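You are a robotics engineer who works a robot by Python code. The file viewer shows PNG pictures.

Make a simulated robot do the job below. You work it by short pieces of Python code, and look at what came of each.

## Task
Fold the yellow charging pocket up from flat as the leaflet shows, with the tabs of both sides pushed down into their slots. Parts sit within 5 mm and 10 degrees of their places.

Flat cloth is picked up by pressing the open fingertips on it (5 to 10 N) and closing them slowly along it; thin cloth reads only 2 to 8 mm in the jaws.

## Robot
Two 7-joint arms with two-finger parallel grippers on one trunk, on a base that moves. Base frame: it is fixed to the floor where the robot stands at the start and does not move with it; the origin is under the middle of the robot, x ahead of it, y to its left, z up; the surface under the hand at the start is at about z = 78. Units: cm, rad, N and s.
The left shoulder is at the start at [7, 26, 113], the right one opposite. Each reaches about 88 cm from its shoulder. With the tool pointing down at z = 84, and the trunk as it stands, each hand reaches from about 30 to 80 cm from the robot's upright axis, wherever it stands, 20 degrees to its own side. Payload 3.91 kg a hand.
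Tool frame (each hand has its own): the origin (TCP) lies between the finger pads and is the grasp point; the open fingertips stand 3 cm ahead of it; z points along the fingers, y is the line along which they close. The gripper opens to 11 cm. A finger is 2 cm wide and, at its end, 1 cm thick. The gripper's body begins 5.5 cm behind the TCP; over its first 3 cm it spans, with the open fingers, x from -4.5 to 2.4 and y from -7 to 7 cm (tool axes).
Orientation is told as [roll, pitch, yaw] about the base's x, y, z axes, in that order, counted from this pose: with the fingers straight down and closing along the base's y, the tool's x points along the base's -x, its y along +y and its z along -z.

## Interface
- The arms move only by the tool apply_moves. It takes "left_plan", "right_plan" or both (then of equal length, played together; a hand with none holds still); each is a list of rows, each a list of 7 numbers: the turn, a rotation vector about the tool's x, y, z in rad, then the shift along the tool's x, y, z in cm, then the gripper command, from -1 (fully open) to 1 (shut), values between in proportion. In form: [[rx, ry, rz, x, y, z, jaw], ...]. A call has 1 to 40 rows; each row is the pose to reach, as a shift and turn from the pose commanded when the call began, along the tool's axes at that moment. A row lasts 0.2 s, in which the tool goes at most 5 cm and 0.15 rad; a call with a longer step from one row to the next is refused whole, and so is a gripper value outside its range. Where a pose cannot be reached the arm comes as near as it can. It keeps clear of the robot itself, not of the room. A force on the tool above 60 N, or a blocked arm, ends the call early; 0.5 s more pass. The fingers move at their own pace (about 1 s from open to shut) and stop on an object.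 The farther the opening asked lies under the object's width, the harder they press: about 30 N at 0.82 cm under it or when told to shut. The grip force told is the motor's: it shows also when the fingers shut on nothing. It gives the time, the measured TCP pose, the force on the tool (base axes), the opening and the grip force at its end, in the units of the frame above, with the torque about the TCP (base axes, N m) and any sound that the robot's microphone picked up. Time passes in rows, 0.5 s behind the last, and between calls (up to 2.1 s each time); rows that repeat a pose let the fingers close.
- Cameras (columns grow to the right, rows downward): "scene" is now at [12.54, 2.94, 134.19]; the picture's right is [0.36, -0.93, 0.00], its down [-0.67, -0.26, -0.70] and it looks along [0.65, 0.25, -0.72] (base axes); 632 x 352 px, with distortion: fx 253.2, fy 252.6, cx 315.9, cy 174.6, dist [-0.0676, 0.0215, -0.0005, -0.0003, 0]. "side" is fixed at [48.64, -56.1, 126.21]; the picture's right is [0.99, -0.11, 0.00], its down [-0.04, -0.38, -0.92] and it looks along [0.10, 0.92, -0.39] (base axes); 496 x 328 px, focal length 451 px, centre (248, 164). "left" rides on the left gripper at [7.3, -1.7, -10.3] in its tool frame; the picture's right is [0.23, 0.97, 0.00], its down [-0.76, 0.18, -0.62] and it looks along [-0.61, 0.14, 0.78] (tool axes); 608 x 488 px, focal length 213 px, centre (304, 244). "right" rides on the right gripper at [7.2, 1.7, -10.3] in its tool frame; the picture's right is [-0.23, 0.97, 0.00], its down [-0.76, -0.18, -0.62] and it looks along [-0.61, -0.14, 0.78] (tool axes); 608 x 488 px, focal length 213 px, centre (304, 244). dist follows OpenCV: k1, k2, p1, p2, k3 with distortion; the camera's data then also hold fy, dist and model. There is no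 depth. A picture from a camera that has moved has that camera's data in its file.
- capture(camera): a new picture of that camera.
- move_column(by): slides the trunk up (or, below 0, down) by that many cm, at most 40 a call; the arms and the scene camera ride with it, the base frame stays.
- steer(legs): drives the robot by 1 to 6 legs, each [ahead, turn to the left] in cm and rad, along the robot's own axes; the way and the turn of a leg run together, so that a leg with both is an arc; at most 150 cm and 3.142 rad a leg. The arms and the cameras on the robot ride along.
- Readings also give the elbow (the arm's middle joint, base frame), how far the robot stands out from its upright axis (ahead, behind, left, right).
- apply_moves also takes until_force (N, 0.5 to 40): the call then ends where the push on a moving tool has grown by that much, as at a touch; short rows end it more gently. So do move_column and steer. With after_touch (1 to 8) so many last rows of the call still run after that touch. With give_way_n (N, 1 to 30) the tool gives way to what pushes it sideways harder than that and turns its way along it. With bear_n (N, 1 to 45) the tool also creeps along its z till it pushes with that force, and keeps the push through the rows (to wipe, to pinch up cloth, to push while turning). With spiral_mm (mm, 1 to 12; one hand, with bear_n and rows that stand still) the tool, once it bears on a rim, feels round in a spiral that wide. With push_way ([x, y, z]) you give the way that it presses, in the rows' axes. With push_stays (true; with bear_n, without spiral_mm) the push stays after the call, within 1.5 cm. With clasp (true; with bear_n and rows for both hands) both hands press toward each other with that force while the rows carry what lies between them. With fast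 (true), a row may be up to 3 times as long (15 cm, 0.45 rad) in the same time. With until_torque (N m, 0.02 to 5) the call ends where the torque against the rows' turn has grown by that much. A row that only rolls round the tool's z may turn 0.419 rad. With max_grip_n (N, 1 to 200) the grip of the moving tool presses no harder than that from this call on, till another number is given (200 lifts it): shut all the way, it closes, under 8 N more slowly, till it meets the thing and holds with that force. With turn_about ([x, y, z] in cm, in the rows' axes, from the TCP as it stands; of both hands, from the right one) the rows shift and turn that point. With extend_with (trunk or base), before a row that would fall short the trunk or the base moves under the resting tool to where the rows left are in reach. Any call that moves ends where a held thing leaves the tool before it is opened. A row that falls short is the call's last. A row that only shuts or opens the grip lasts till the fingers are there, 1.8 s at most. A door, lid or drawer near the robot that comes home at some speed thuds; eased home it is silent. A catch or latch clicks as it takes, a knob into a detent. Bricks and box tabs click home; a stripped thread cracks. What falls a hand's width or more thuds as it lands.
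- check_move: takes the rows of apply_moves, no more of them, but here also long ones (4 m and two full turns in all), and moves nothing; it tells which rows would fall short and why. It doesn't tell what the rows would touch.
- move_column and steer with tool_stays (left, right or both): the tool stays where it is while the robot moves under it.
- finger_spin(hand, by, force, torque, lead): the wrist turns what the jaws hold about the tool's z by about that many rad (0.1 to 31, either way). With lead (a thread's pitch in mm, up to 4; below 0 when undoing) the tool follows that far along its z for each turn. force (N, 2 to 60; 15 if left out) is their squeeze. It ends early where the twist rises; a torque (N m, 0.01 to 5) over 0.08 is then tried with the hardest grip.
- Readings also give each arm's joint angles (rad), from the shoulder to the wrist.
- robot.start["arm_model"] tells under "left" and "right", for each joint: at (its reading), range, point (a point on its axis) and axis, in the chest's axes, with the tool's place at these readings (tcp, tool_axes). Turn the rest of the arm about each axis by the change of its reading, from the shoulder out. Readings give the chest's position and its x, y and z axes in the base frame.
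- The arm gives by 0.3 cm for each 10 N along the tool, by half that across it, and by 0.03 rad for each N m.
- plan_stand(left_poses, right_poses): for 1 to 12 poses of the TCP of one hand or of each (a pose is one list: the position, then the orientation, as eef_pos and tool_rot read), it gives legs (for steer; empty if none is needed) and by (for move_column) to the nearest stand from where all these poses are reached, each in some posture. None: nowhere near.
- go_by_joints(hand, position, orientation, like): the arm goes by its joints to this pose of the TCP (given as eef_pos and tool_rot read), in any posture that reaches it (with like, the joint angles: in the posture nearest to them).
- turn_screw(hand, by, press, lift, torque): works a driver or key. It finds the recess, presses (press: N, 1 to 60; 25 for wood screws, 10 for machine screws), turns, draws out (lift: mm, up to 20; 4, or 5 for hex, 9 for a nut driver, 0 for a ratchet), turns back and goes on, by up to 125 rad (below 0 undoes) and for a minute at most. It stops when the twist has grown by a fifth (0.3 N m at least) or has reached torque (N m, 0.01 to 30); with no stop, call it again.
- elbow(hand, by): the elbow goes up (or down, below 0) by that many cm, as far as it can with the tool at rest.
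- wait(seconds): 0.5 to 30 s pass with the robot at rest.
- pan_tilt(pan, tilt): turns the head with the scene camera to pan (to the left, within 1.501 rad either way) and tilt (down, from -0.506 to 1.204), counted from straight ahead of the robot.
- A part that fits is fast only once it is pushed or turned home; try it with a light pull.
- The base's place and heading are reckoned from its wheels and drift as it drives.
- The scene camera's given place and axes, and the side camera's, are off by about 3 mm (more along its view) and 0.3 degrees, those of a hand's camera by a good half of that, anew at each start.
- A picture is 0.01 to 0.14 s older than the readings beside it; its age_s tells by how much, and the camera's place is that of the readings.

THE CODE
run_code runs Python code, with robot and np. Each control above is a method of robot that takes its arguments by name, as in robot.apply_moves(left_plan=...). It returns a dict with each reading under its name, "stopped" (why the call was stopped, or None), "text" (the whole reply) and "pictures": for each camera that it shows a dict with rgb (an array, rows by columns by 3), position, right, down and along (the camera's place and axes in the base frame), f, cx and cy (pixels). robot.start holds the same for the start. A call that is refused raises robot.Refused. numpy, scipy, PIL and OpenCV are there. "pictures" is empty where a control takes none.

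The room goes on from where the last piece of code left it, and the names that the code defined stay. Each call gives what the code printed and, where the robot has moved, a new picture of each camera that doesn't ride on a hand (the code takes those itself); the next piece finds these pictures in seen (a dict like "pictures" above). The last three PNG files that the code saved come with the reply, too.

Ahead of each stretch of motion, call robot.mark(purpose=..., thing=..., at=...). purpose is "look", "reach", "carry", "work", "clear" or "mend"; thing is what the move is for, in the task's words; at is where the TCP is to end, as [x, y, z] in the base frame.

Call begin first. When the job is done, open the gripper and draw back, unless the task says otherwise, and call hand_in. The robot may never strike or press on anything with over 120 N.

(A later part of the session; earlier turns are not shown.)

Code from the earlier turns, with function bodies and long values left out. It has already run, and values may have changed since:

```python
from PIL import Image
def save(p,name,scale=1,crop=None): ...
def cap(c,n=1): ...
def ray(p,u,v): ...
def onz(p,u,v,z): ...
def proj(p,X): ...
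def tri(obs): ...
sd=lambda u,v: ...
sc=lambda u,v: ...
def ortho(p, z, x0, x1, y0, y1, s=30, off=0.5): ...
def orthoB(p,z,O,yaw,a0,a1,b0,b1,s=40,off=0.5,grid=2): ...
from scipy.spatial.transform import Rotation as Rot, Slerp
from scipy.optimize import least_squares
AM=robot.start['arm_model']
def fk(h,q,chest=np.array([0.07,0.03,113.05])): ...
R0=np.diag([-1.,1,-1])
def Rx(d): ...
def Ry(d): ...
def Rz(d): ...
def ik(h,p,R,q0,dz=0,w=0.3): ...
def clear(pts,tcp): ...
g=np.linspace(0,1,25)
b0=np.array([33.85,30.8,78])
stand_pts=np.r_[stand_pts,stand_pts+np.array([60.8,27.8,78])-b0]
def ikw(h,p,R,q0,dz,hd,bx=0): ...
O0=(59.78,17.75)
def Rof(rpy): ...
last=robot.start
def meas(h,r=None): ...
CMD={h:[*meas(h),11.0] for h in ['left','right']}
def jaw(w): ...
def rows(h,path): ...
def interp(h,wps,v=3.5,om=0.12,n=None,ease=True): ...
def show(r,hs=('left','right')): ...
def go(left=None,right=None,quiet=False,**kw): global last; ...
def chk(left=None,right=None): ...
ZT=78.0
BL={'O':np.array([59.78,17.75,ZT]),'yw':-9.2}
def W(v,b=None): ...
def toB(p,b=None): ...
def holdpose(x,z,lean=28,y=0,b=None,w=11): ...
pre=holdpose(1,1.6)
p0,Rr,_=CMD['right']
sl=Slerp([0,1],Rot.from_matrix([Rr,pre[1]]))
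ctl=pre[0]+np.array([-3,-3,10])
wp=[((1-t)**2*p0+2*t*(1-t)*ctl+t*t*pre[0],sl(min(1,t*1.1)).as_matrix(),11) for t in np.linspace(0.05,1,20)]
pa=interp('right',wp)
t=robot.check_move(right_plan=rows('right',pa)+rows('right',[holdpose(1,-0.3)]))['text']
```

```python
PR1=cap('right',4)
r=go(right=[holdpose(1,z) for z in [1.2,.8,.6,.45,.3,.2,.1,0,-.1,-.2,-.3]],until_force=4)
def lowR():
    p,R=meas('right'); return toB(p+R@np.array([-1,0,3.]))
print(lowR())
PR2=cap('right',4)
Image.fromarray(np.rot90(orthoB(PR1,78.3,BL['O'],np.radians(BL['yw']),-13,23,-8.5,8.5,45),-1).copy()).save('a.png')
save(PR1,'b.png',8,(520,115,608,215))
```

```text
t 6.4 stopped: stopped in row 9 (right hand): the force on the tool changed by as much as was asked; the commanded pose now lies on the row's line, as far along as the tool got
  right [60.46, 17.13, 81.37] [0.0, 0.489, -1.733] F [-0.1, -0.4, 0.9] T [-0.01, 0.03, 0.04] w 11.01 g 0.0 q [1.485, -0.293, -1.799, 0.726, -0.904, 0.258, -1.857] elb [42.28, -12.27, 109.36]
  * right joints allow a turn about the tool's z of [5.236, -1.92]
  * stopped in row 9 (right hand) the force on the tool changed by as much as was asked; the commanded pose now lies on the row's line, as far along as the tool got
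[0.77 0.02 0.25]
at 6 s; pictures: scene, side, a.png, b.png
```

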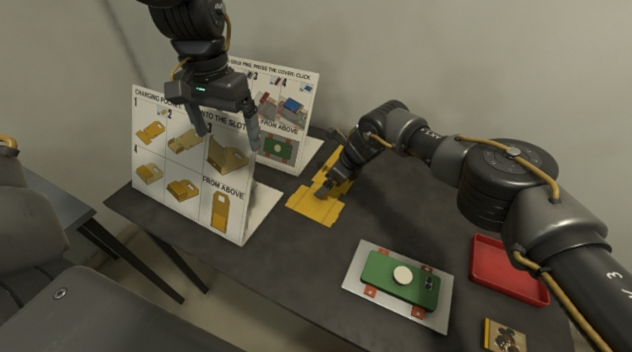

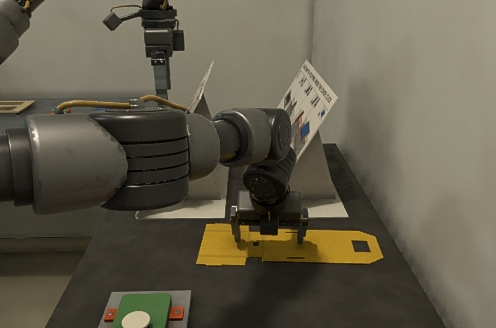

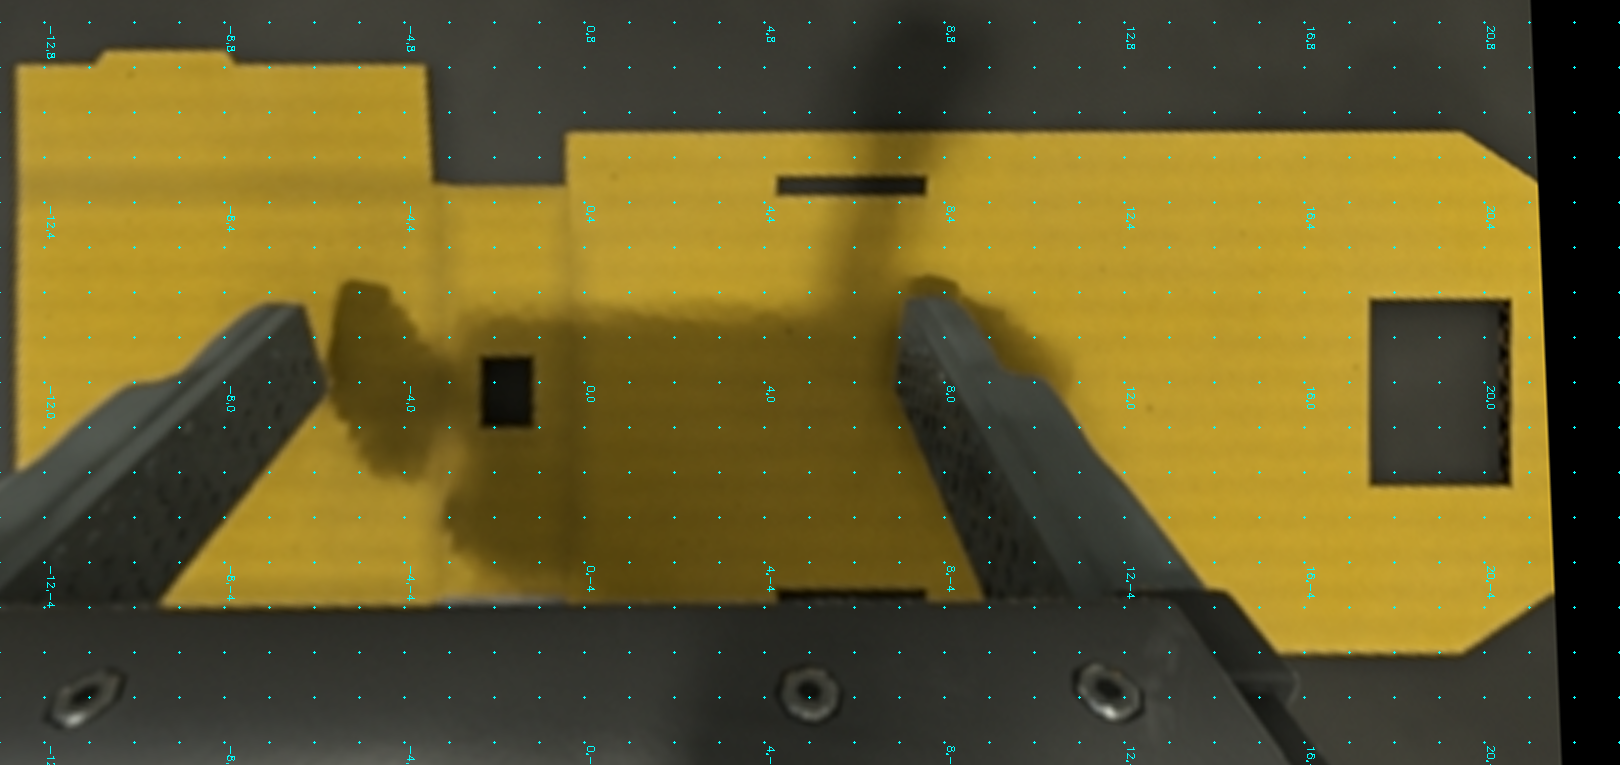

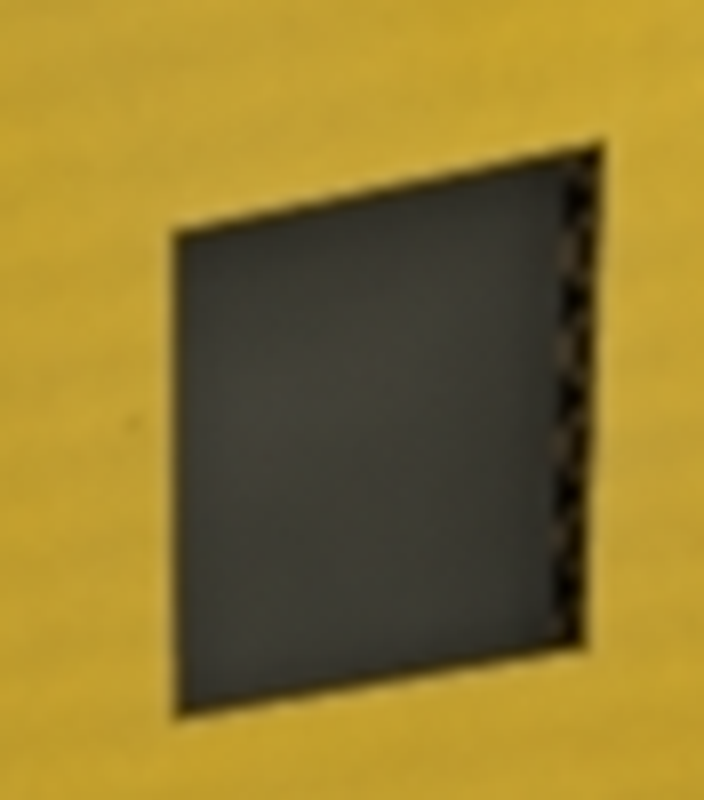

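```python
BL['O']=W((-0.42,-0.22,0))
B2={'O':np.array([51,13,ZT]),'yw':-20}
p,R,_=CMD['right']
tgt=(W(toB(p),B2),Rz(B2['yw']-BL['yw'])@R,11)
pa=[tuple(CMD['right'])]*2+interp('right',[tgt],v=1.3)
robot.mark(purpose='carry',thing='yellow charging pocket',at=list(map(float,tgt[0])))
r=go(right=pa,bear_n=8,push_way=list(map(float,R.T@np.array([0,0,-1.]))))
BL=B2; print(lowR())
PR=cap('right',3)
Image.fromarray(np.rot90(orthoB(PR,78.3,BL['O'],np.radians(BL['yw']),-13,23,-8.5,8.5,45),-1).copy()).save('a.png')
```

```text
t 9.2 stopped: None
  right [52.34, 12.35, 81.3] [-0.001, 0.494, -1.917] F [1.2, 0.8, 8.9] T [0.13, -0.01, -0.11] w 11.0 g 0.0 q [1.435, -0.009, -1.662, 1.452, -0.974, -0.222, -1.421] elb [44.43, -22.74, 107.84]
  * right joints allow a turn about the tool's z of [4.712, -2.094]
[1.48 0.39 0.18]
at 9 s; pictures: scene, side, a.png
```

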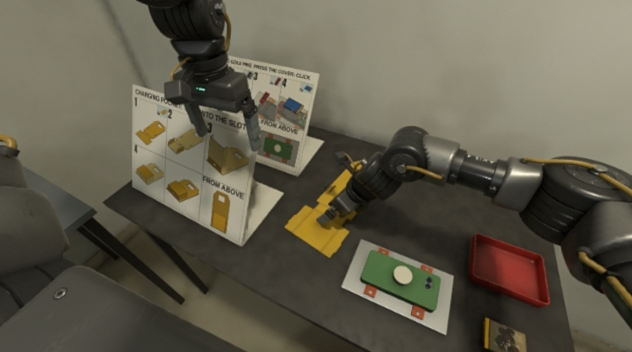

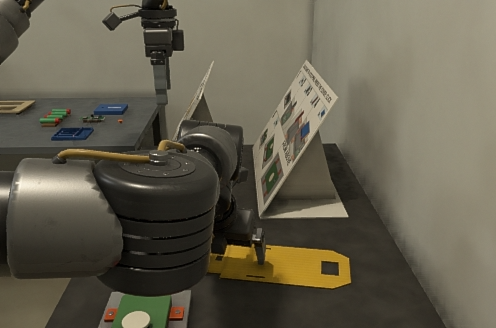

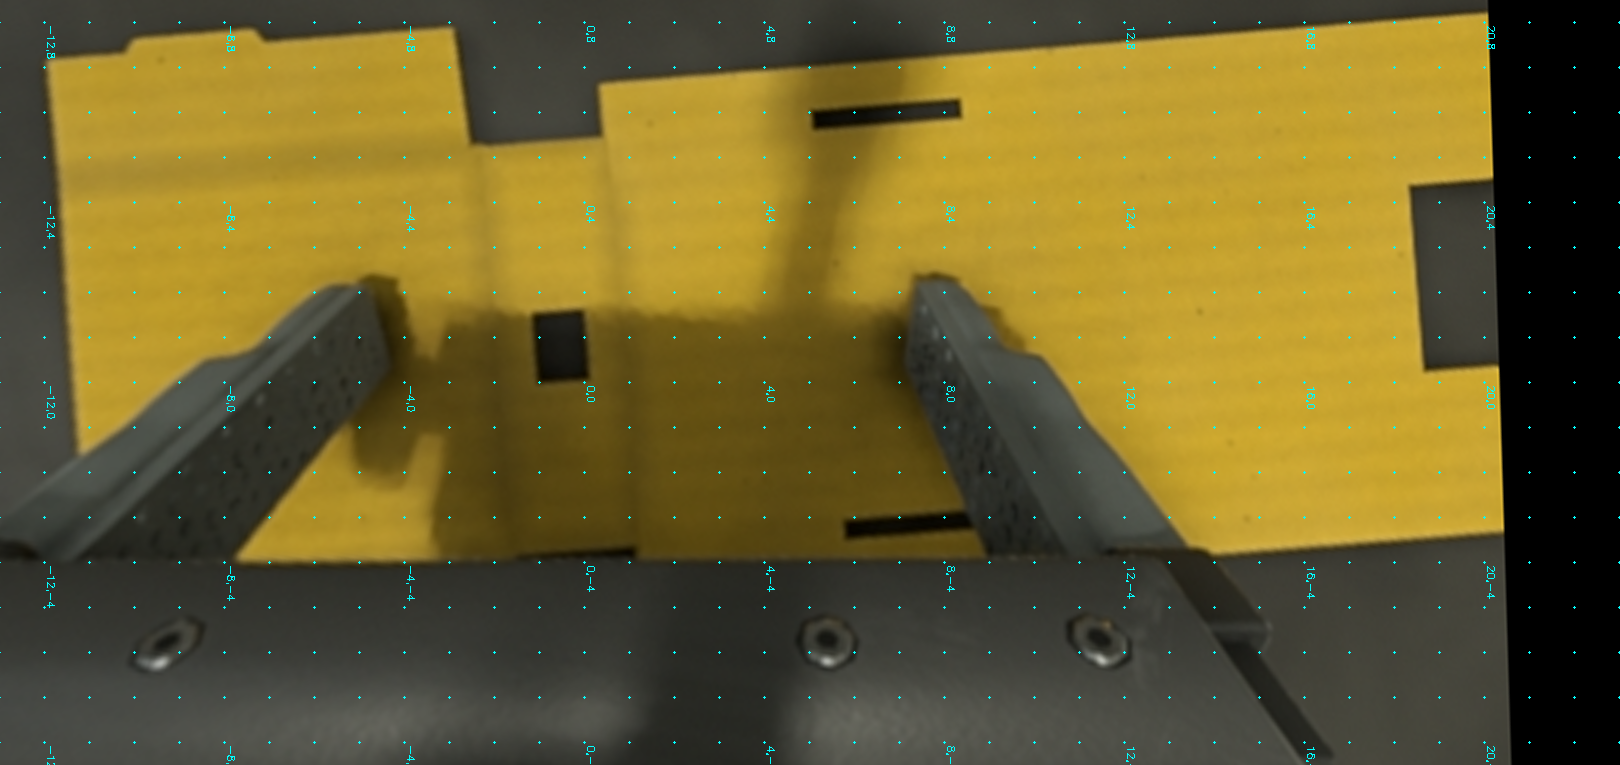

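```python
BL={'O':W((0.75,0.83,0)),'yw':-15.45}
def liftpose(x,y,z,pit=-28,w=11,roll=0):
    # x,y,z: middle of the line through the lowest tip corners, in the blank's frame
    R=Rz(BL['yw'])@Rx(roll)@Ry(pit)@R0
    return (W((x,y,z))-R@np.array([1,0,3.]),R,w)
pre=liftpose(-9.2,-2.6,2.2,roll=2.5)
robot.mark(purpose='reach',thing='side flap of the charging pocket',at=list(map(float,pre[0])))
last=robot.move_column(by=14,tool_stays='both'); show(last); print(last['chest position'])
for h in CMD: CMD[h][0],CMD[h][1]=meas(h)
def bez(h,ctl,end,k=1.1,n=20):
    p0,Rr,w0=CMD[h]; sl=Slerp([0,1],Rot.from_matrix([Rr,end[1]]))
    return [((1-t)**2*p0+2*t*(1-t)*np.array(ctl)+t*t*end[0],sl(min(1,t*k)).as_matrix(),w0+(end[2]-w0)*min(1,t*k)) for t in np.linspace(1/n,1,n)]
pa=interp('left',bez('left',(37,12,108),pre)); chk(left=pa)
q=np.array(last['left_joint angles']); dz=last['chest position'][2]-113.05
for p,R,w in pa:
    q,e,pt=ik('left',p,R,q,dz)
    hp=np.array([p+R@np.array(v) for v in [(1,6.5,3),(-1,6.5,3),(-4.5,7,-6),(2.4,7,-6),(-3,7,-12)]])
    print(p,round(e,2),round(clear(pt,p),1),round(np.min(np.linalg.norm(hp[:,None]-stand_pts[None],axis=2)),1),pt[3])
```

```text
t 11.7 stopped: None
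  left [41.8, 32.29, 107.46] [0.001, 0.001, -0.001] F [1.2, -0.3, -0.8] T [0.0, 0.03, 0.01] w 11.0 g 0.1 q [2.115, 0.846, -2.079, 2.255, -1.285, 0.22, 2.922] elb [31.18, 52.93, 139.64]
  right [52.34, 12.35, 81.28] [0.0, 0.496, -1.913] F [0.9, 1.2, 10.7] T [0.12, -0.02, 0.08] w 11.0 g 0.1 q [1.206, -0.058, -1.81, 1.192, -0.724, -0.237, -1.679] elb [41.84, -20.98, 112.96]
[-0.05, -0.02, 126.94]
left hand would fall short: row 2, 3, 4, 5, 6, 7, 8, 9, 10, 11, 12, 13 (row 2: joint 7 at its end (1 is at the shoulder); short by 1.0 cm and 0.017 rad; another posture of the arm reaches the last pose; with extend_with the robot looks for a place from which the rows are in reach)
[ 41.54  31.18 107.45] 0.0 7.7 5.9 [ 31.46  52.04 139.95]
[ 41.05  28.96 107.35] 0.93 7.9 5.9 [ 31.65  49.52 143.82]
[ 40.41  25.81 106.85] 2.64 9.0 5.7 [ 31.91  44.64 148.79]
[ 39.9   22.77 105.82] 4.09 10.6 5.1 [ 33.36  42.96 148.46]
[ 39.55  19.99 104.18] 5.12 12.3 5.5 [ 35.35  41.01 147.35]
[ 39.43  17.65 101.93] 5.63 13.6 6.6 [ 37.73  38.86 145.27]
[39.52 15.88 99.21] 5.63 14.4 8.0 [ 40.1   36.67 142.31]
[39.79 14.67 96.21] 5.22 14.8 9.0 [ 42.09  34.65 138.76]
[40.19 13.92 93.07] 4.51 15.0 9.8 [ 43.52  32.9  134.95]
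[40.69 13.51 89.88] 3.17 13.4 9.8 [ 39.94  40.44 114.61]
[41.25 13.39 86.67] 1.6 12.0 9.2 [ 39.5   39.06 112.17]
[41.67 13.43 84.43] 0.44 11.4 9.0 [ 39.16  38.17 110.73]
[41.89 13.48 83.32] 0.0 11.2 8.9 [ 38.86  38.05 110.07]
at 12 s; pictures: scene, side
```

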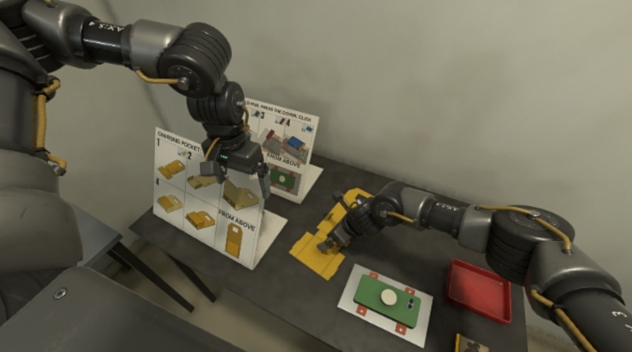

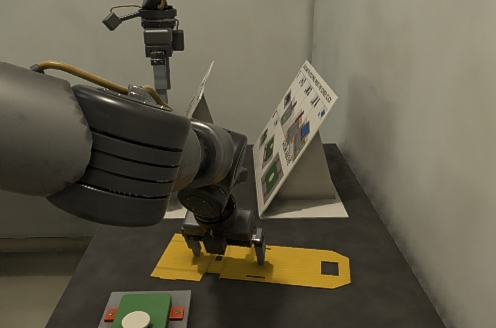

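```python
def postures(h,p,R,dz,js=np.arange(-2.55,-0.9,0.15),q0=None):
    lo,hi=np.array(AM[h]['range']).T; ch=np.array([0.07,0.03,113.05+dz]); q=np.array(q0 if q0 is not None else [1.4,.3,-2.5,2.1,-.5,-1,2.7]); idx=[0,1,3,4,5,6]
    for j in js:
        def f(x):
            qq=np.insert(x,2,j); a,B,_=fk(h,qq,ch); return np.r_[a-p,30*Rot.from_matrix(B@R.T).as_rotvec()]
        s=least_squares(f,q[idx]); q=np.insert(s.x,2,j); pt=fk(h,q,ch)[2]
        print('  ',q,round(np.linalg.norm(s.fun),2),'ok' if np.all((q>lo)&(q<hi)) else '--',pt[3],round(clear(pt,p),1))
for pp in [liftpose(-9.2,-2.3,0,roll=2.5),liftpose(-9.2,1.5,2.5),liftpose(-9.2,2.3,0,roll=-2.5)]:
    print(pp[0]); postures('left',pp[0],pp[1],dz,np.arange(-2.55,-1.4,0.15))
for ex in [15,25]:
    wp=bez('left',(38,13,106),pre)
    wp=[(p,Rz(BL['yw']*t-ex*np.sin(np.pi*t**.8))@Rx(2.5*t)@Ry(-28*t**1.7)@R0,w) for (p,R,w),t in zip(wp,np.linspace(.05,1,20))]
    pa=interp('left',wp); chk(left=pa+[liftpose(-9.2,-2.6,0,roll=2.5)])
```

```text
[41.97 13.77 81.12]
   [ 1.52  0.08 -2.55  2.07 -0.69 -0.95  3.1 ] 0.0 -- [ 44.74  27.28 122.58] 14.8
   [ 1.45  0.19 -2.4   2.07 -0.82 -0.97  3.03] 0.0 -- [ 44.06  30.98 120.1 ] 12.8
   [ 1.36  0.28 -2.25  2.06 -0.93 -0.99  2.96] 0.0 ok [ 42.94  33.98 117.46] 11.5
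   [ 1.27  0.35 -2.1   2.06 -1.04 -1.02  2.89] 0.0 ok [ 41.51  36.32 114.78] 10.8
   [ 1.18  0.4  -1.95  2.05 -1.13 -1.05  2.83] 0.0 ok [ 39.87  38.06 112.14] 10.7
   [ 1.08  0.44 -1.8   2.04 -1.23 -1.07  2.78] 0.0 ok [ 38.1   39.27 109.58] 10.7
   [ 0.98  0.46 -1.65  2.04 -1.32 -1.1   2.72] 0.0 ok [ 36.24  40.   107.09] 10.8
   [ 0.88  0.47 -1.5   2.03 -1.41 -1.13  2.67] 0.0 ok [ 34.3  40.3 104.7] 10.9
[43.01 17.56 83.62]
   [ 1.58  0.29 -2.55  2.15 -0.51 -0.93  2.82] 0.0 ok [ 43.84  35.2  124.9 ] 11.6
   [ 1.51  0.39 -2.4   2.14 -0.64 -0.94  2.77] 0.0 ok [ 42.69  38.34 122.52] 11.6
   [ 1.43  0.46 -2.25  2.14 -0.76 -0.95  2.72] 0.0 ok [ 41.33  40.81 120.04] 11.6
   [ 1.34  0.53 -2.1   2.14 -0.87 -0.96  2.68] 0.0 ok [ 39.85  42.68 117.55] 11.5
   [ 1.24  0.57 -1.95  2.13 -0.97 -0.98  2.64] 0.0 ok [ 38.31  44.03 115.1 ] 11.4
   [ 1.14  0.6  -1.8   2.13 -1.07 -0.99  2.61] 0.0 ok [ 36.73  44.94 112.7 ] 11.4
   [ 1.04  0.62 -1.65  2.13 -1.16 -1.01  2.57] 0.0 ok [ 35.13  45.46 110.36] 11.3
   [ 0.94  0.62 -1.5   2.12 -1.26 -1.03  2.54] 0.0 ok [ 33.52  45.62 108.06] 11.2
[43.26 18.46 81.12]
   [ 1.51  0.39 -2.55  2.08 -0.32 -0.9   2.57] 0.0 ok [ 42.46  38.88 122.19] 10.1
   [ 1.44  0.48 -2.4   2.08 -0.43 -0.91  2.51] 0.0 ok [ 40.9   41.76 120.02] 10.1
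   [ 1.35  0.56 -2.25  2.08 -0.52 -0.92  2.45] 0.0 ok [ 39.22  43.99 117.79] 10.0
   [ 1.26  0.62 -2.1   2.08 -0.61 -0.94  2.39] 0.0 ok [ 37.48  45.67 115.58] 10.0
   [ 1.17  0.66 -1.95  2.07 -0.69 -0.95  2.34] 0.0 ok [ 35.74  46.89 113.41] 9.8
   [ 1.07  0.69 -1.8   2.07 -0.77 -0.96  2.29] 0.0 ok [ 34.    47.71 111.3 ] 9.7
   [ 0.97  0.71 -1.65  2.07 -0.85 -0.98  2.25] 0.0 ok [ 32.27  48.2  109.24] 9.5
   [ 0.86  0.71 -1.5   2.06 -0.92 -0.99  2.2 ] 0.0 ok [ 30.55  48.38 107.21] 9.4
left hand would fall short: row 7, 8, 9, 10, 11, 12, 13, 14 (row 7: joint 3, 7 at its end (1 is at the shoulder); short by 2.9 cm and 0.052 rad; another posture of the arm reaches the last pose; with extend_with the robot looks for a place from which the rows are in reach)
every row is in reach
at 12 s; pictures: scene, side
```

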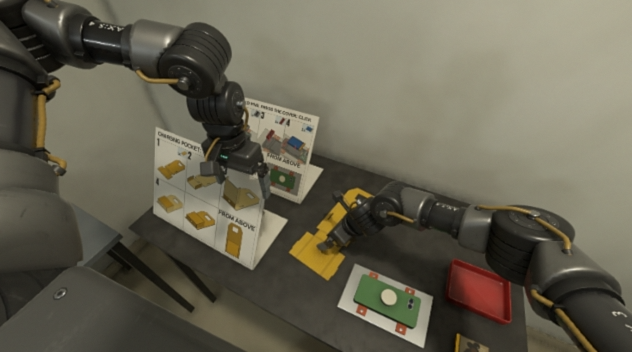

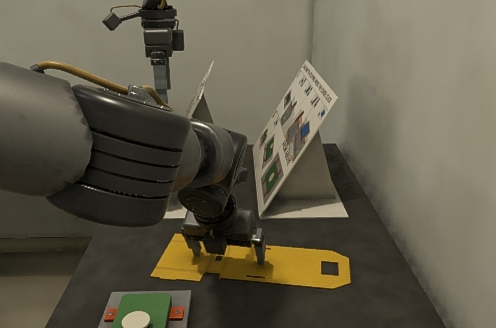

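```python
from scipy.spatial import cKDTree
def boxpts(x0,x1,y0,y1,z0,z1,d=0.7):
    ax=[np.linspace(a,b,max(2,int(abs(b-a)/d)+2)) for a,b in ((x0,x1),(y0,y1),(z0,z1))]
    return np.stack(np.meshgrid(*ax,indexing='ij'),-1).reshape(-1,3)
def cyl(r,z0,z1):
    return np.array([(r*np.cos(a),r*np.sin(a),z) for a in np.linspace(0,6.28,28) for z in np.arange(z0,z1+.01,.8)])
def handpts(h,p,R,w):
    cy=-1.7 if h=='left' else 1.7
    parts=[boxpts(-1,1,s*w/2,s*(w/2+1),0.5,3) for s in (1,-1)]+[boxpts(-1.1,1.1,s*w/2,s*(w/2+1.6),-6,0.5) for s in (1,-1)]
    parts+=[boxpts(-2.5,2.5,-6.3,6.3,-10.5,-5.5),boxpts(-4.5,-2.5,-2.5,2.5,-10.5,-6),cyl(3.6,-16,-10.5),cyl(5,-23,-15.5),boxpts(6,9.6,cy-1.8,cy+1.8,-13.2,-9.4)]
    return np.concatenate(parts)@R.T+p
g=np.linspace(0,1,60)
stand_pts=np.array([b0+a*np.array([4.3,42.5,0])+b*np.array([14.8,-1.5,26.7]) for a in g for b in g])
stand_pts=np.r_[stand_pts,stand_pts+np.array([60.8,27.8,78])-b0]; ST=cKDTree(stand_pts)
def gaps(pa,h='left',other=None):
    o='right' if h=='left' else 'left'; T=cKDTree(handpts(o,*(other or CMD[o]))); out=[]
    for a in pa:
        hp=handpts(h,*a); out.append((ST.query(hp)[0].min(),T.query(hp)[0].min(),hp[:,2].min()-ZT))
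    print('stand/other hand/table\n',np.array(out).T)
for ctl,ex,pw in [((38,13,106),25,.8),((37,14,102),25,.8),((39,16,100),22,.9),((38,19,98),18,.9)]:
    wp=bez('left',ctl,pre)
    wp=[(p,Rz(BL['yw']*t-ex*np.sin(np.pi*t**pw))@Rx(2.5*t)@Ry(-28*t**1.7)@R0,w) for (p,R,w),t in zip(wp,np.linspace(.05,1,20))]
    pa=interp('left',wp); chk(left=pa+[liftpose(-9.2,-2.6,0,roll=2.5)]); gaps(pa)
```

```text
every row is in reach
stand/other hand/table
 [[ 5.54  5.18  4.54  3.78  2.82  3.92  5.47  6.67  7.78  8.45  8.79  8.93  9.01  9.08]
 [16.61 16.33 15.94 14.63 12.88 11.06  9.45  7.92  6.36  4.48  3.71  3.5   2.63  2.43]
 [26.39 26.27 25.94 25.33 24.25 22.55 20.32 17.66 14.72 11.62  8.45  5.26  3.03  1.92]]
every row is in reach
stand/other hand/table
 [[ 5.5   5.07  4.29  3.36  2.3   3.66  5.1   6.54  7.68  8.37  8.74  8.95  9.08]
 [16.59 16.29 15.86 14.4  12.7  10.87  9.    7.37  5.61  4.39  3.71  2.7   2.43]
 [26.28 25.92 25.17 24.05 22.39 20.27 17.76 14.93 11.84  8.62  5.35  3.06  1.92]]
every row is in reach
stand/other hand/table
 [[ 5.39  4.69  3.5   2.08  1.7   3.23  4.86  6.35  7.44  8.26  8.8   9.08]
 [16.4  15.71 14.79 12.62 10.35  8.28  6.6   5.26  4.04  3.73  2.8   2.43]
 [26.11 25.37 24.04 22.29 20.08 17.56 14.79 11.79  8.64  5.38  3.07  1.92]]
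every row is in reach
stand/other hand/table
 [[ 5.39  4.7   3.45  2.02  0.88  2.26  3.63  5.21  6.56  7.76  8.62  9.08]
 [16.41 15.74 14.52 12.13  9.96  8.14  6.78  5.7   4.15  3.74  2.89  2.43]
 [25.98 24.93 23.13 20.94 18.58 16.06 13.43 10.68  7.86  4.97  2.94  1.92]]
at 12 s; pictures: scene, side
```

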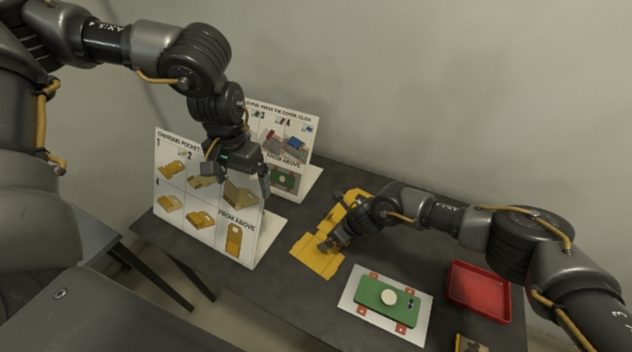

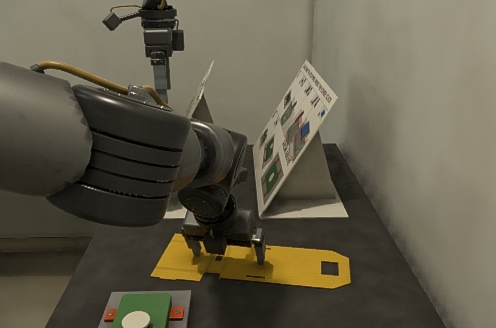

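```python
for ctl in [(37,13,110),(37.5,13,108),(38,13,106)]:
    wp=bez('left',ctl,pre)
    wp=[(p,Rz(BL['yw']*t-25*np.sin(np.pi*t**.8))@Rx(2.5*t)@Ry(-28*t**1.7)@R0,w) for (p,R,w),t in zip(wp,np.linspace(.05,1,20))]
    pa=interp('left',wp,v=2.8,om=.09)
    t=robot.check_move(left_plan=rows('left',pa))['text']; print(ctl,t)
    if 'short' not in t:
        gaps(pa); go(left=pa); break
PL=cap('left',3); PR=cap('right',3)
save(PL,'a.png',2); save(PR,'b.png',2)
Image.fromarray(orthoB(PL,78.28,BL['O'],np.radians(BL['yw']),-14,4,-10,10,50)).save('c.png')
```

```text
(37, 13, 110) left hand would fall short: row 12, 13, 14, 15, 16, 17 (row 12: joint 3, 7 at its end (1 is at the shoulder); short by 1.2 cm and 0.035 rad; another posture of the arm reaches the last pose; with extend_with the robot looks for a place from which the rows are in reach)
(37.5, 13, 108) left hand would fall short: row 12, 13, 14, 15, 16, 17 (row 12: joint 7 at its end (1 is at the shoulder); short by 0.5 cm and 0.017 rad; another posture of the arm reaches the last pose; with extend_with the robot looks for a place from which the rows are in reach)
(38, 13, 106) left hand would fall short: row 14 (row 14: joint 5, 7 at its end (1 is at the shoulder); short by 1.6 cm and 0.052 rad; another posture of the arm reaches the last pose; with extend_with the robot looks for a place from which the rows are in reach)
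at 12 s; pictures: scene, side, a.png, b.png, c.png
```

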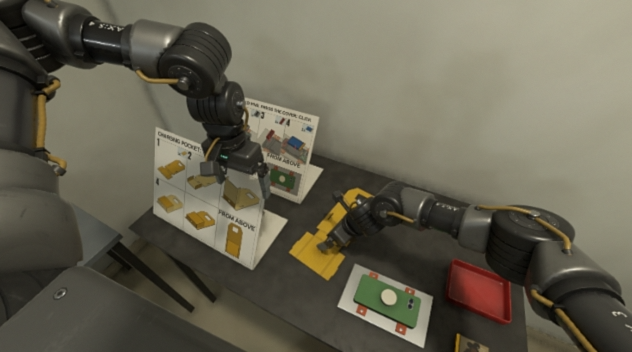

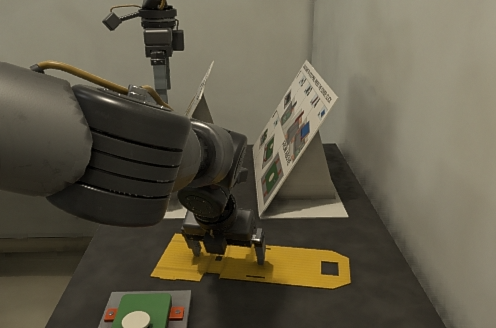

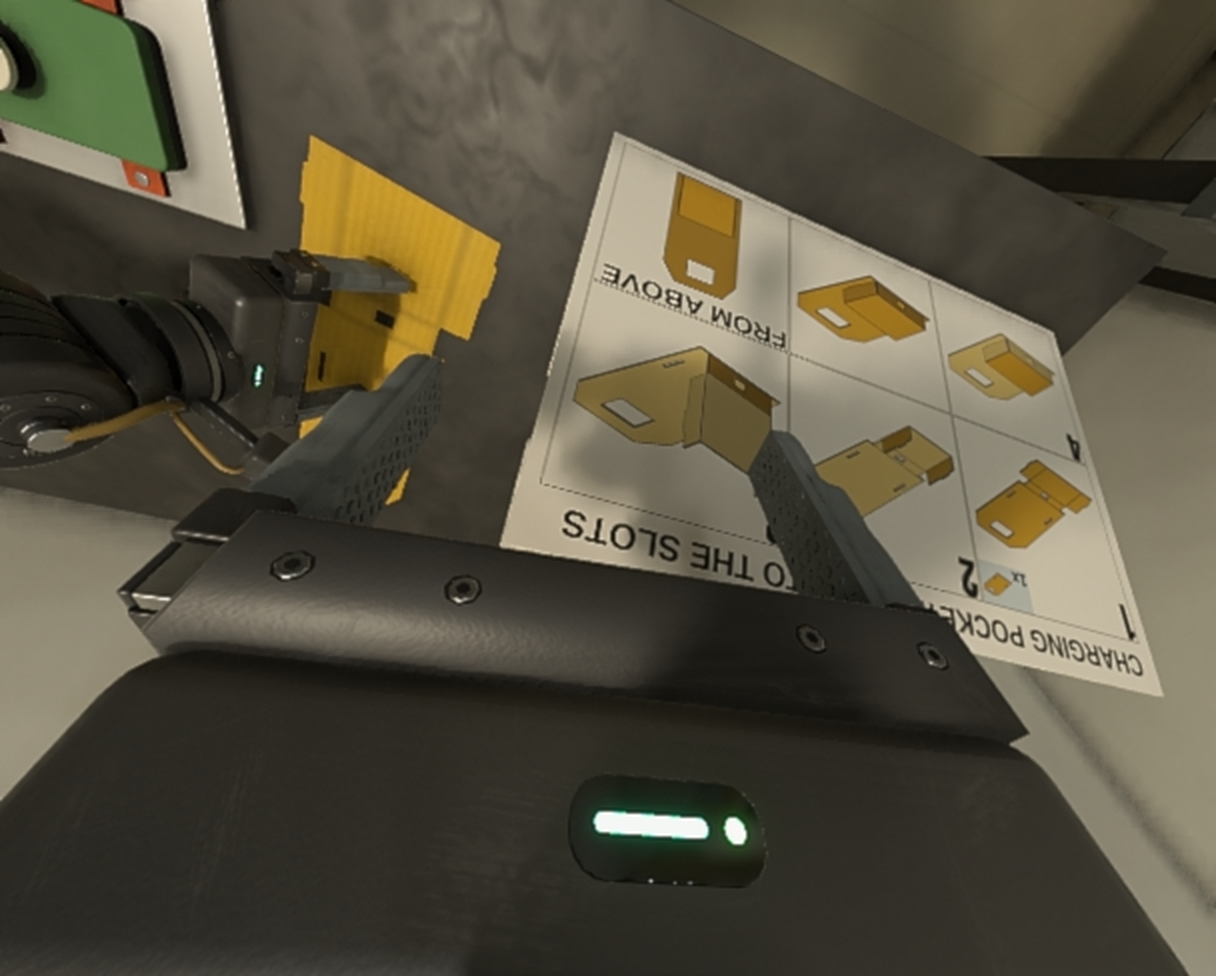

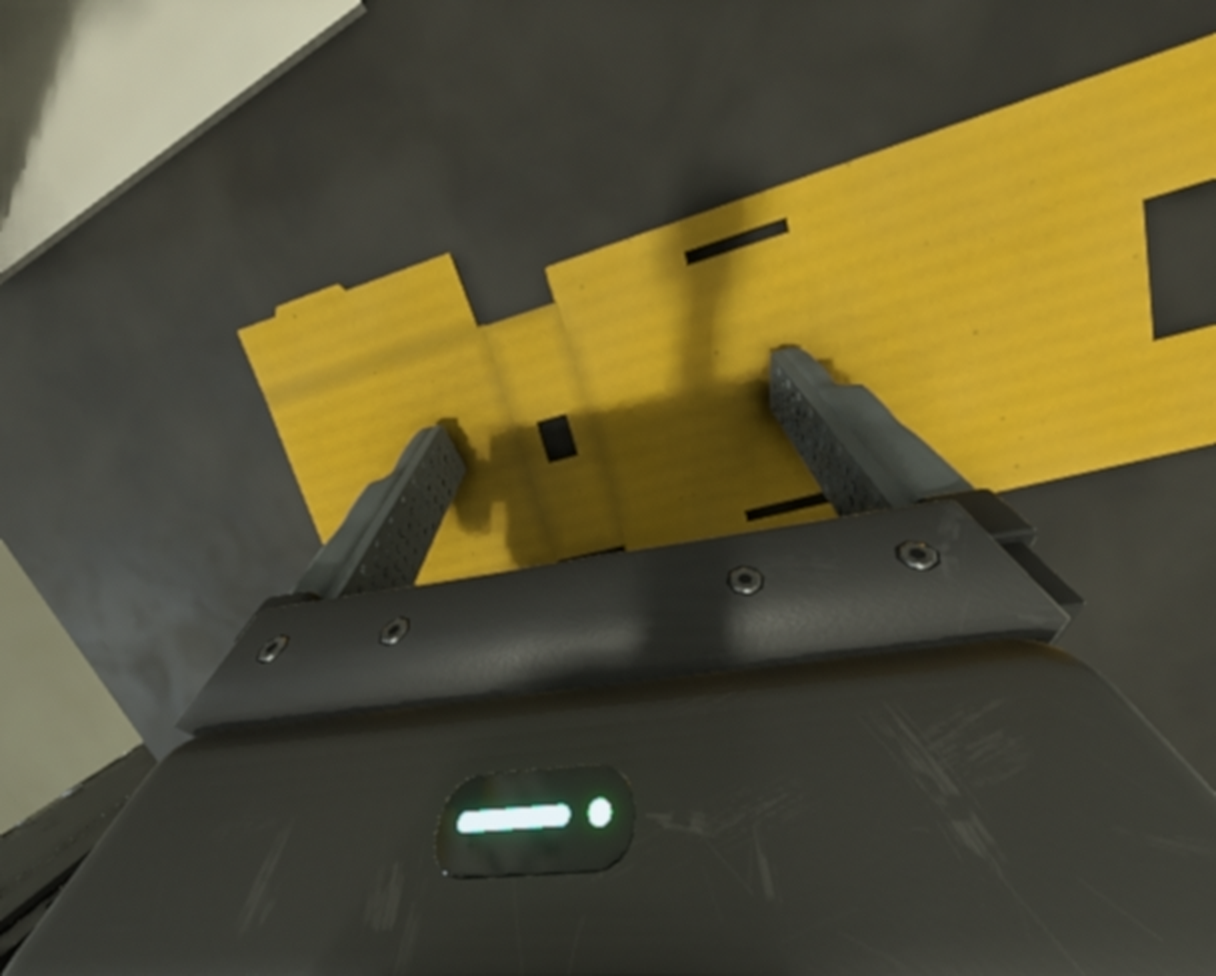

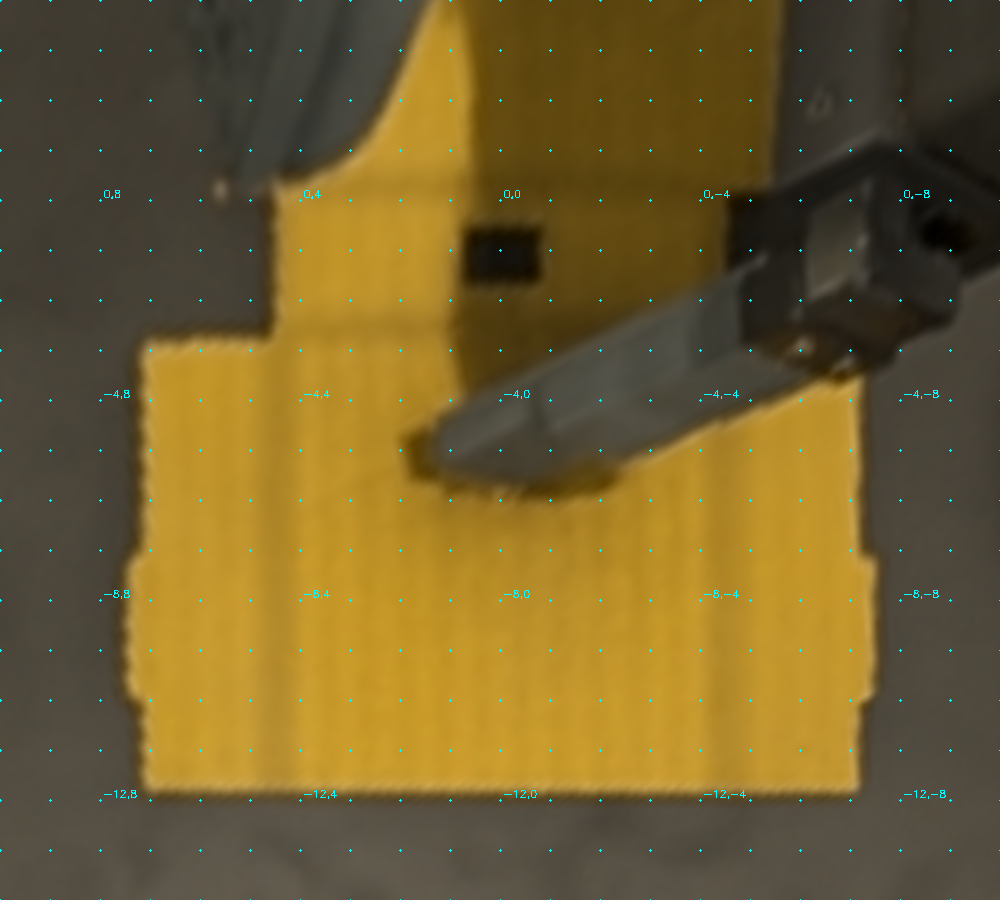

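```python
BL['O']=W((0.25,-0.03,0))   # as the left camera sees it
pre=liftpose(-9.4,2.5,1.8,pit=-24,roll=-2.5)
robot.mark(purpose='reach',thing='left side flap of the charging pocket',at=list(map(float,pre[0])))
for ctl in [(37,14,110),(37.5,13,108),(38,13,106)]:
    wp=bez('left',ctl,pre)
    wp=[(p,Rz(BL['yw']*t-18*np.sin(np.pi*t**.8))@Rx(-2.5*t)@Ry(-24*t**1.7)@R0,w) for (p,R,w),t in zip(wp,np.linspace(.05,1,20))]
    pa=interp('left',wp,v=3,om=.1)
    t=robot.check_move(left_plan=rows('left',pa+[liftpose(-9.4,2.5,0,pit=-24,roll=-2.5),liftpose(-9.4,0,2.5,pit=-24),liftpose(-9.4,-2.5,2,pit=-24),liftpose(-9.4,-2.5,0,pit=-24,roll=2.5)]))['text']; print(ctl,t)
    if 'short' not in t and min(ST.query(handpts('left',*a))[0].min() for a in pa)>2.6:
        gaps(pa); go(left=pa); break
PL=cap('left',3); PR=cap('right',3)
save(PL,'a.png',2); save(PR,'b.png',2)
Image.fromarray(orthoB(PL,78.28,BL['O'],np.radians(BL['yw']),-14,4,-10,10,50)).save('c.png')
```

```text
(37, 14, 110) every row is in reach
stand/other hand/table
 [[ 5.66  5.54  5.24  4.74  3.97  4.2   4.87  5.13  5.13  5.05  4.73  4.26  4.1   3.93  3.71]
 [16.64 16.43 16.07 14.55 12.72 11.    9.38  8.05  6.24  4.65  3.79  2.22  1.6   1.46  1.43]
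 [26.52 26.62 26.6  26.24 25.21 23.41 21.04 18.37 15.58 12.76  9.95  7.16  4.4   2.48  1.52]]
t 15.2 stopped: None
  left [43.7, 18.47, 82.95] [-0.048, -0.418, -0.249] F [0.2, 0.7, 0.4] T [0.0, -0.01, -0.03] w 11.0 g 0.1 q [1.351, 0.572, -2.101, 2.087, -0.782, -0.827, 2.58] elb [39.09, 44.3, 118.14]
  * left joints allow a turn about the tool's z of [5.585, -0.524]
at 15 s; pictures: scene, side, a.png, b.png, c.png
```

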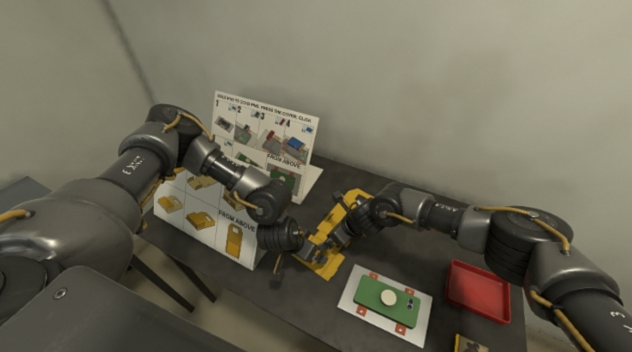

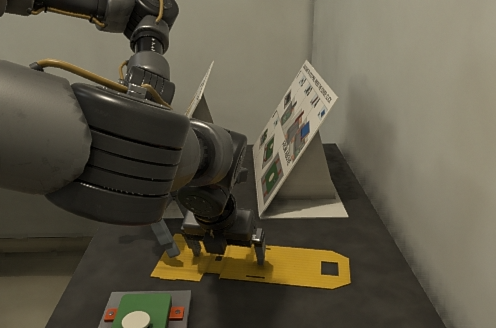

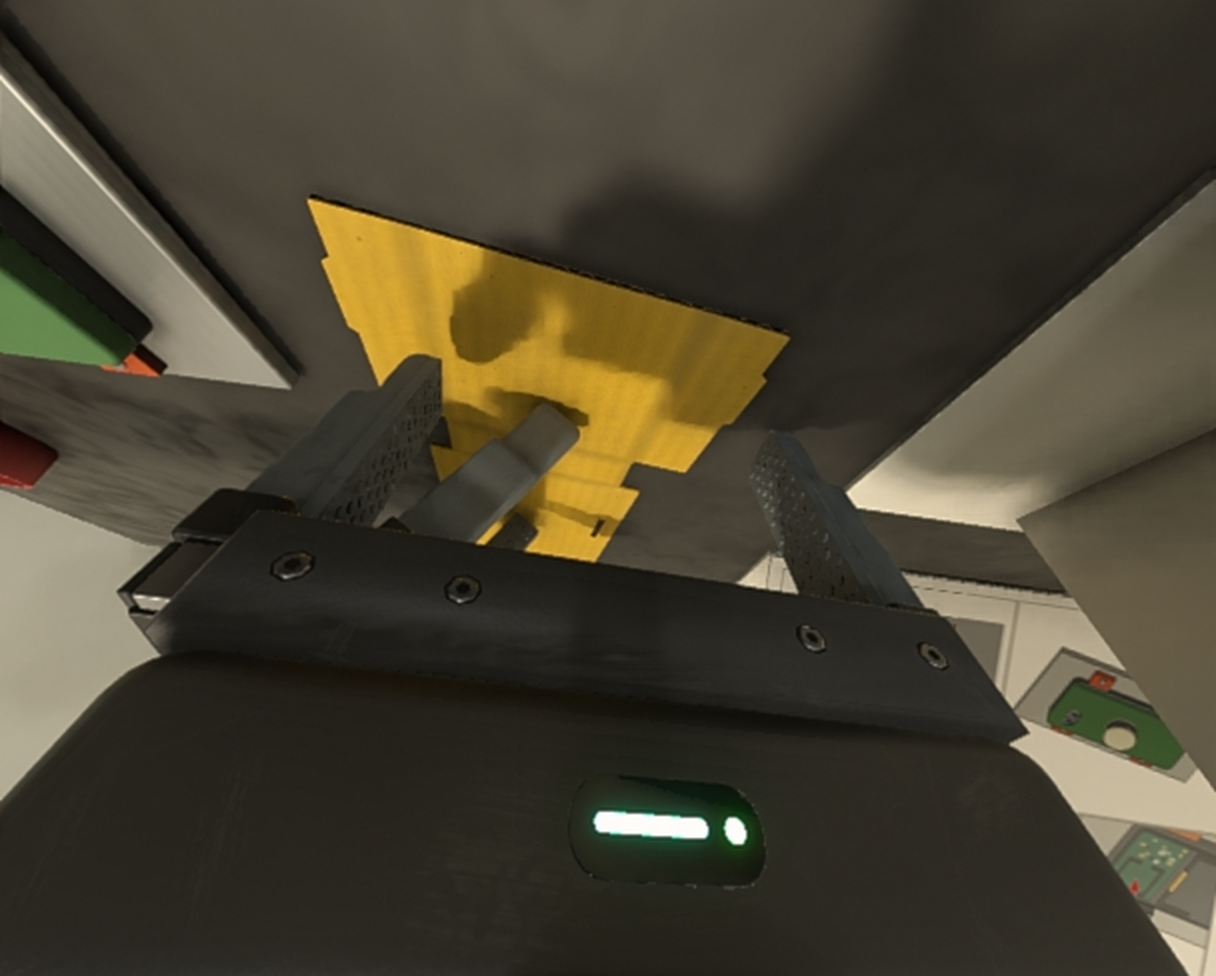

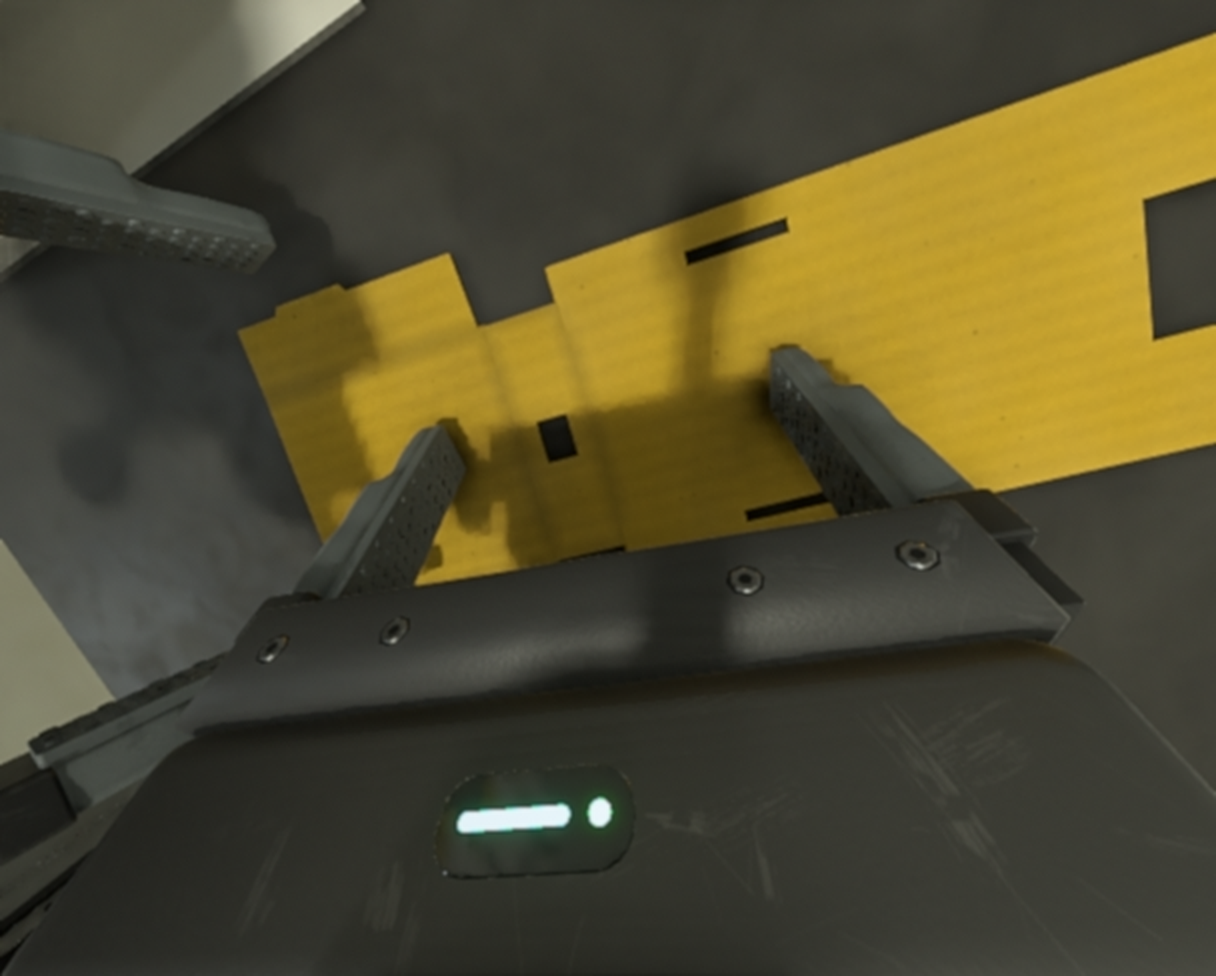

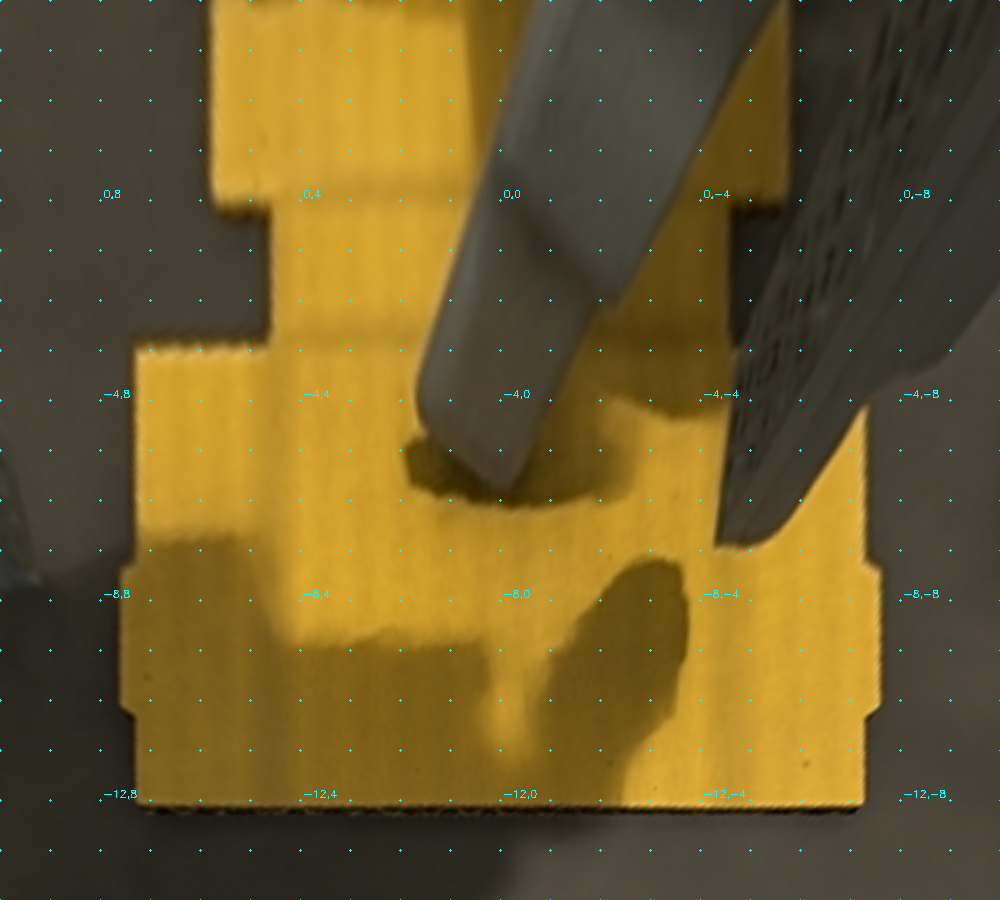

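```python
def fpose(s,x,y,z,pit=-24,roll=2.5,w=11):
    # pose that puts the lowest pad corner of finger s (+1 left, -1 right) at x,y,z
    R=Rz(BL['yw'])@Rx(-s*roll)@Ry(pit)@R0
    return (W((x,y,z))-R@np.array([1,s*w/2,3.]),R,w)
def tipsL():
    p,R=meas('left'); w=last['left_width']; return np.array([toB(p+R@np.array([1,s*w/2,3.])) for s in (1,-1)])
p,R,w=CMD['right']; ey=Rz(BL['yw'])[:,1]; c=p+R@np.array([-1,0,3.])
def hp(t):
    Q=Rot.from_rotvec(-0.013*t*ey).as_matrix(); return (c+Q@(p-c)+np.array([0,0,-0.25*t]),Q@R,11)
zs=[1.1,.7,.45]
go(left=[fpose(1,-9.4,7.95,z) for z in zs],right=[hp(t) for t in (.4,.8,1)])
print(tipsL())
go(left=[fpose(1,-9.4,7.9,z) for z in np.arange(.35,-.36,-.08)],until_force=2.5)
print(tipsL())
```

```text
t 16.1 stopped: None
  left [43.48, 18.33, 81.95] [-0.049, -0.418, -0.249] F [1.1, -1.5, 0.2] T [-0.01, -0.02, 0.0] w 11.0 g 0.2 q [1.321, 0.574, -2.101, 2.061, -0.744, -0.834, 2.534] elb [38.72, 44.21, 117.25]
  right [52.29, 12.3, 81.28] [0.003, 0.495, -1.919] F [1.1, 0.5, 12.6] T [0.22, 0.23, 0.01] w 10.98 g 0.1 q [1.201, -0.058, -1.812, 1.192, -0.719, -0.244, -1.677] elb [41.55, -20.57, 112.81]
  * left joints allow a turn about the tool's z of [5.585, -0.524]
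  * right joints allow a turn about the tool's z of [3.84, -1.92]
[[-9.43  7.75  0.56]
 [-9.42 -3.24  1.05]]
t 18.2 stopped: stopped in row 8 (left hand): the force on the tool changed by as much as was asked; the commanded pose now lies on the row's line, as far along as the tool got
  left [43.61, 18.42, 81.31] [-0.049, -0.418, -0.249] F [0.7, 0.2, 0.6] T [-0.02, -0.01, -0.02] w 11.0 g 0.1 q [1.307, 0.574, -2.1, 2.046, -0.728, -0.834, 2.51] elb [38.62, 44.19, 116.7]
  * left joints allow a turn about the tool's z of [5.585, -0.524]
  * stopped in row 8 (left hand) the force on the tool changed by as much as was asked; the commanded pose now lies on the row's line, as far along as the tool got
[[-9.33  7.87 -0.08]
 [-9.32 -3.12  0.41]]
at 18 s; pictures: scene, side
```

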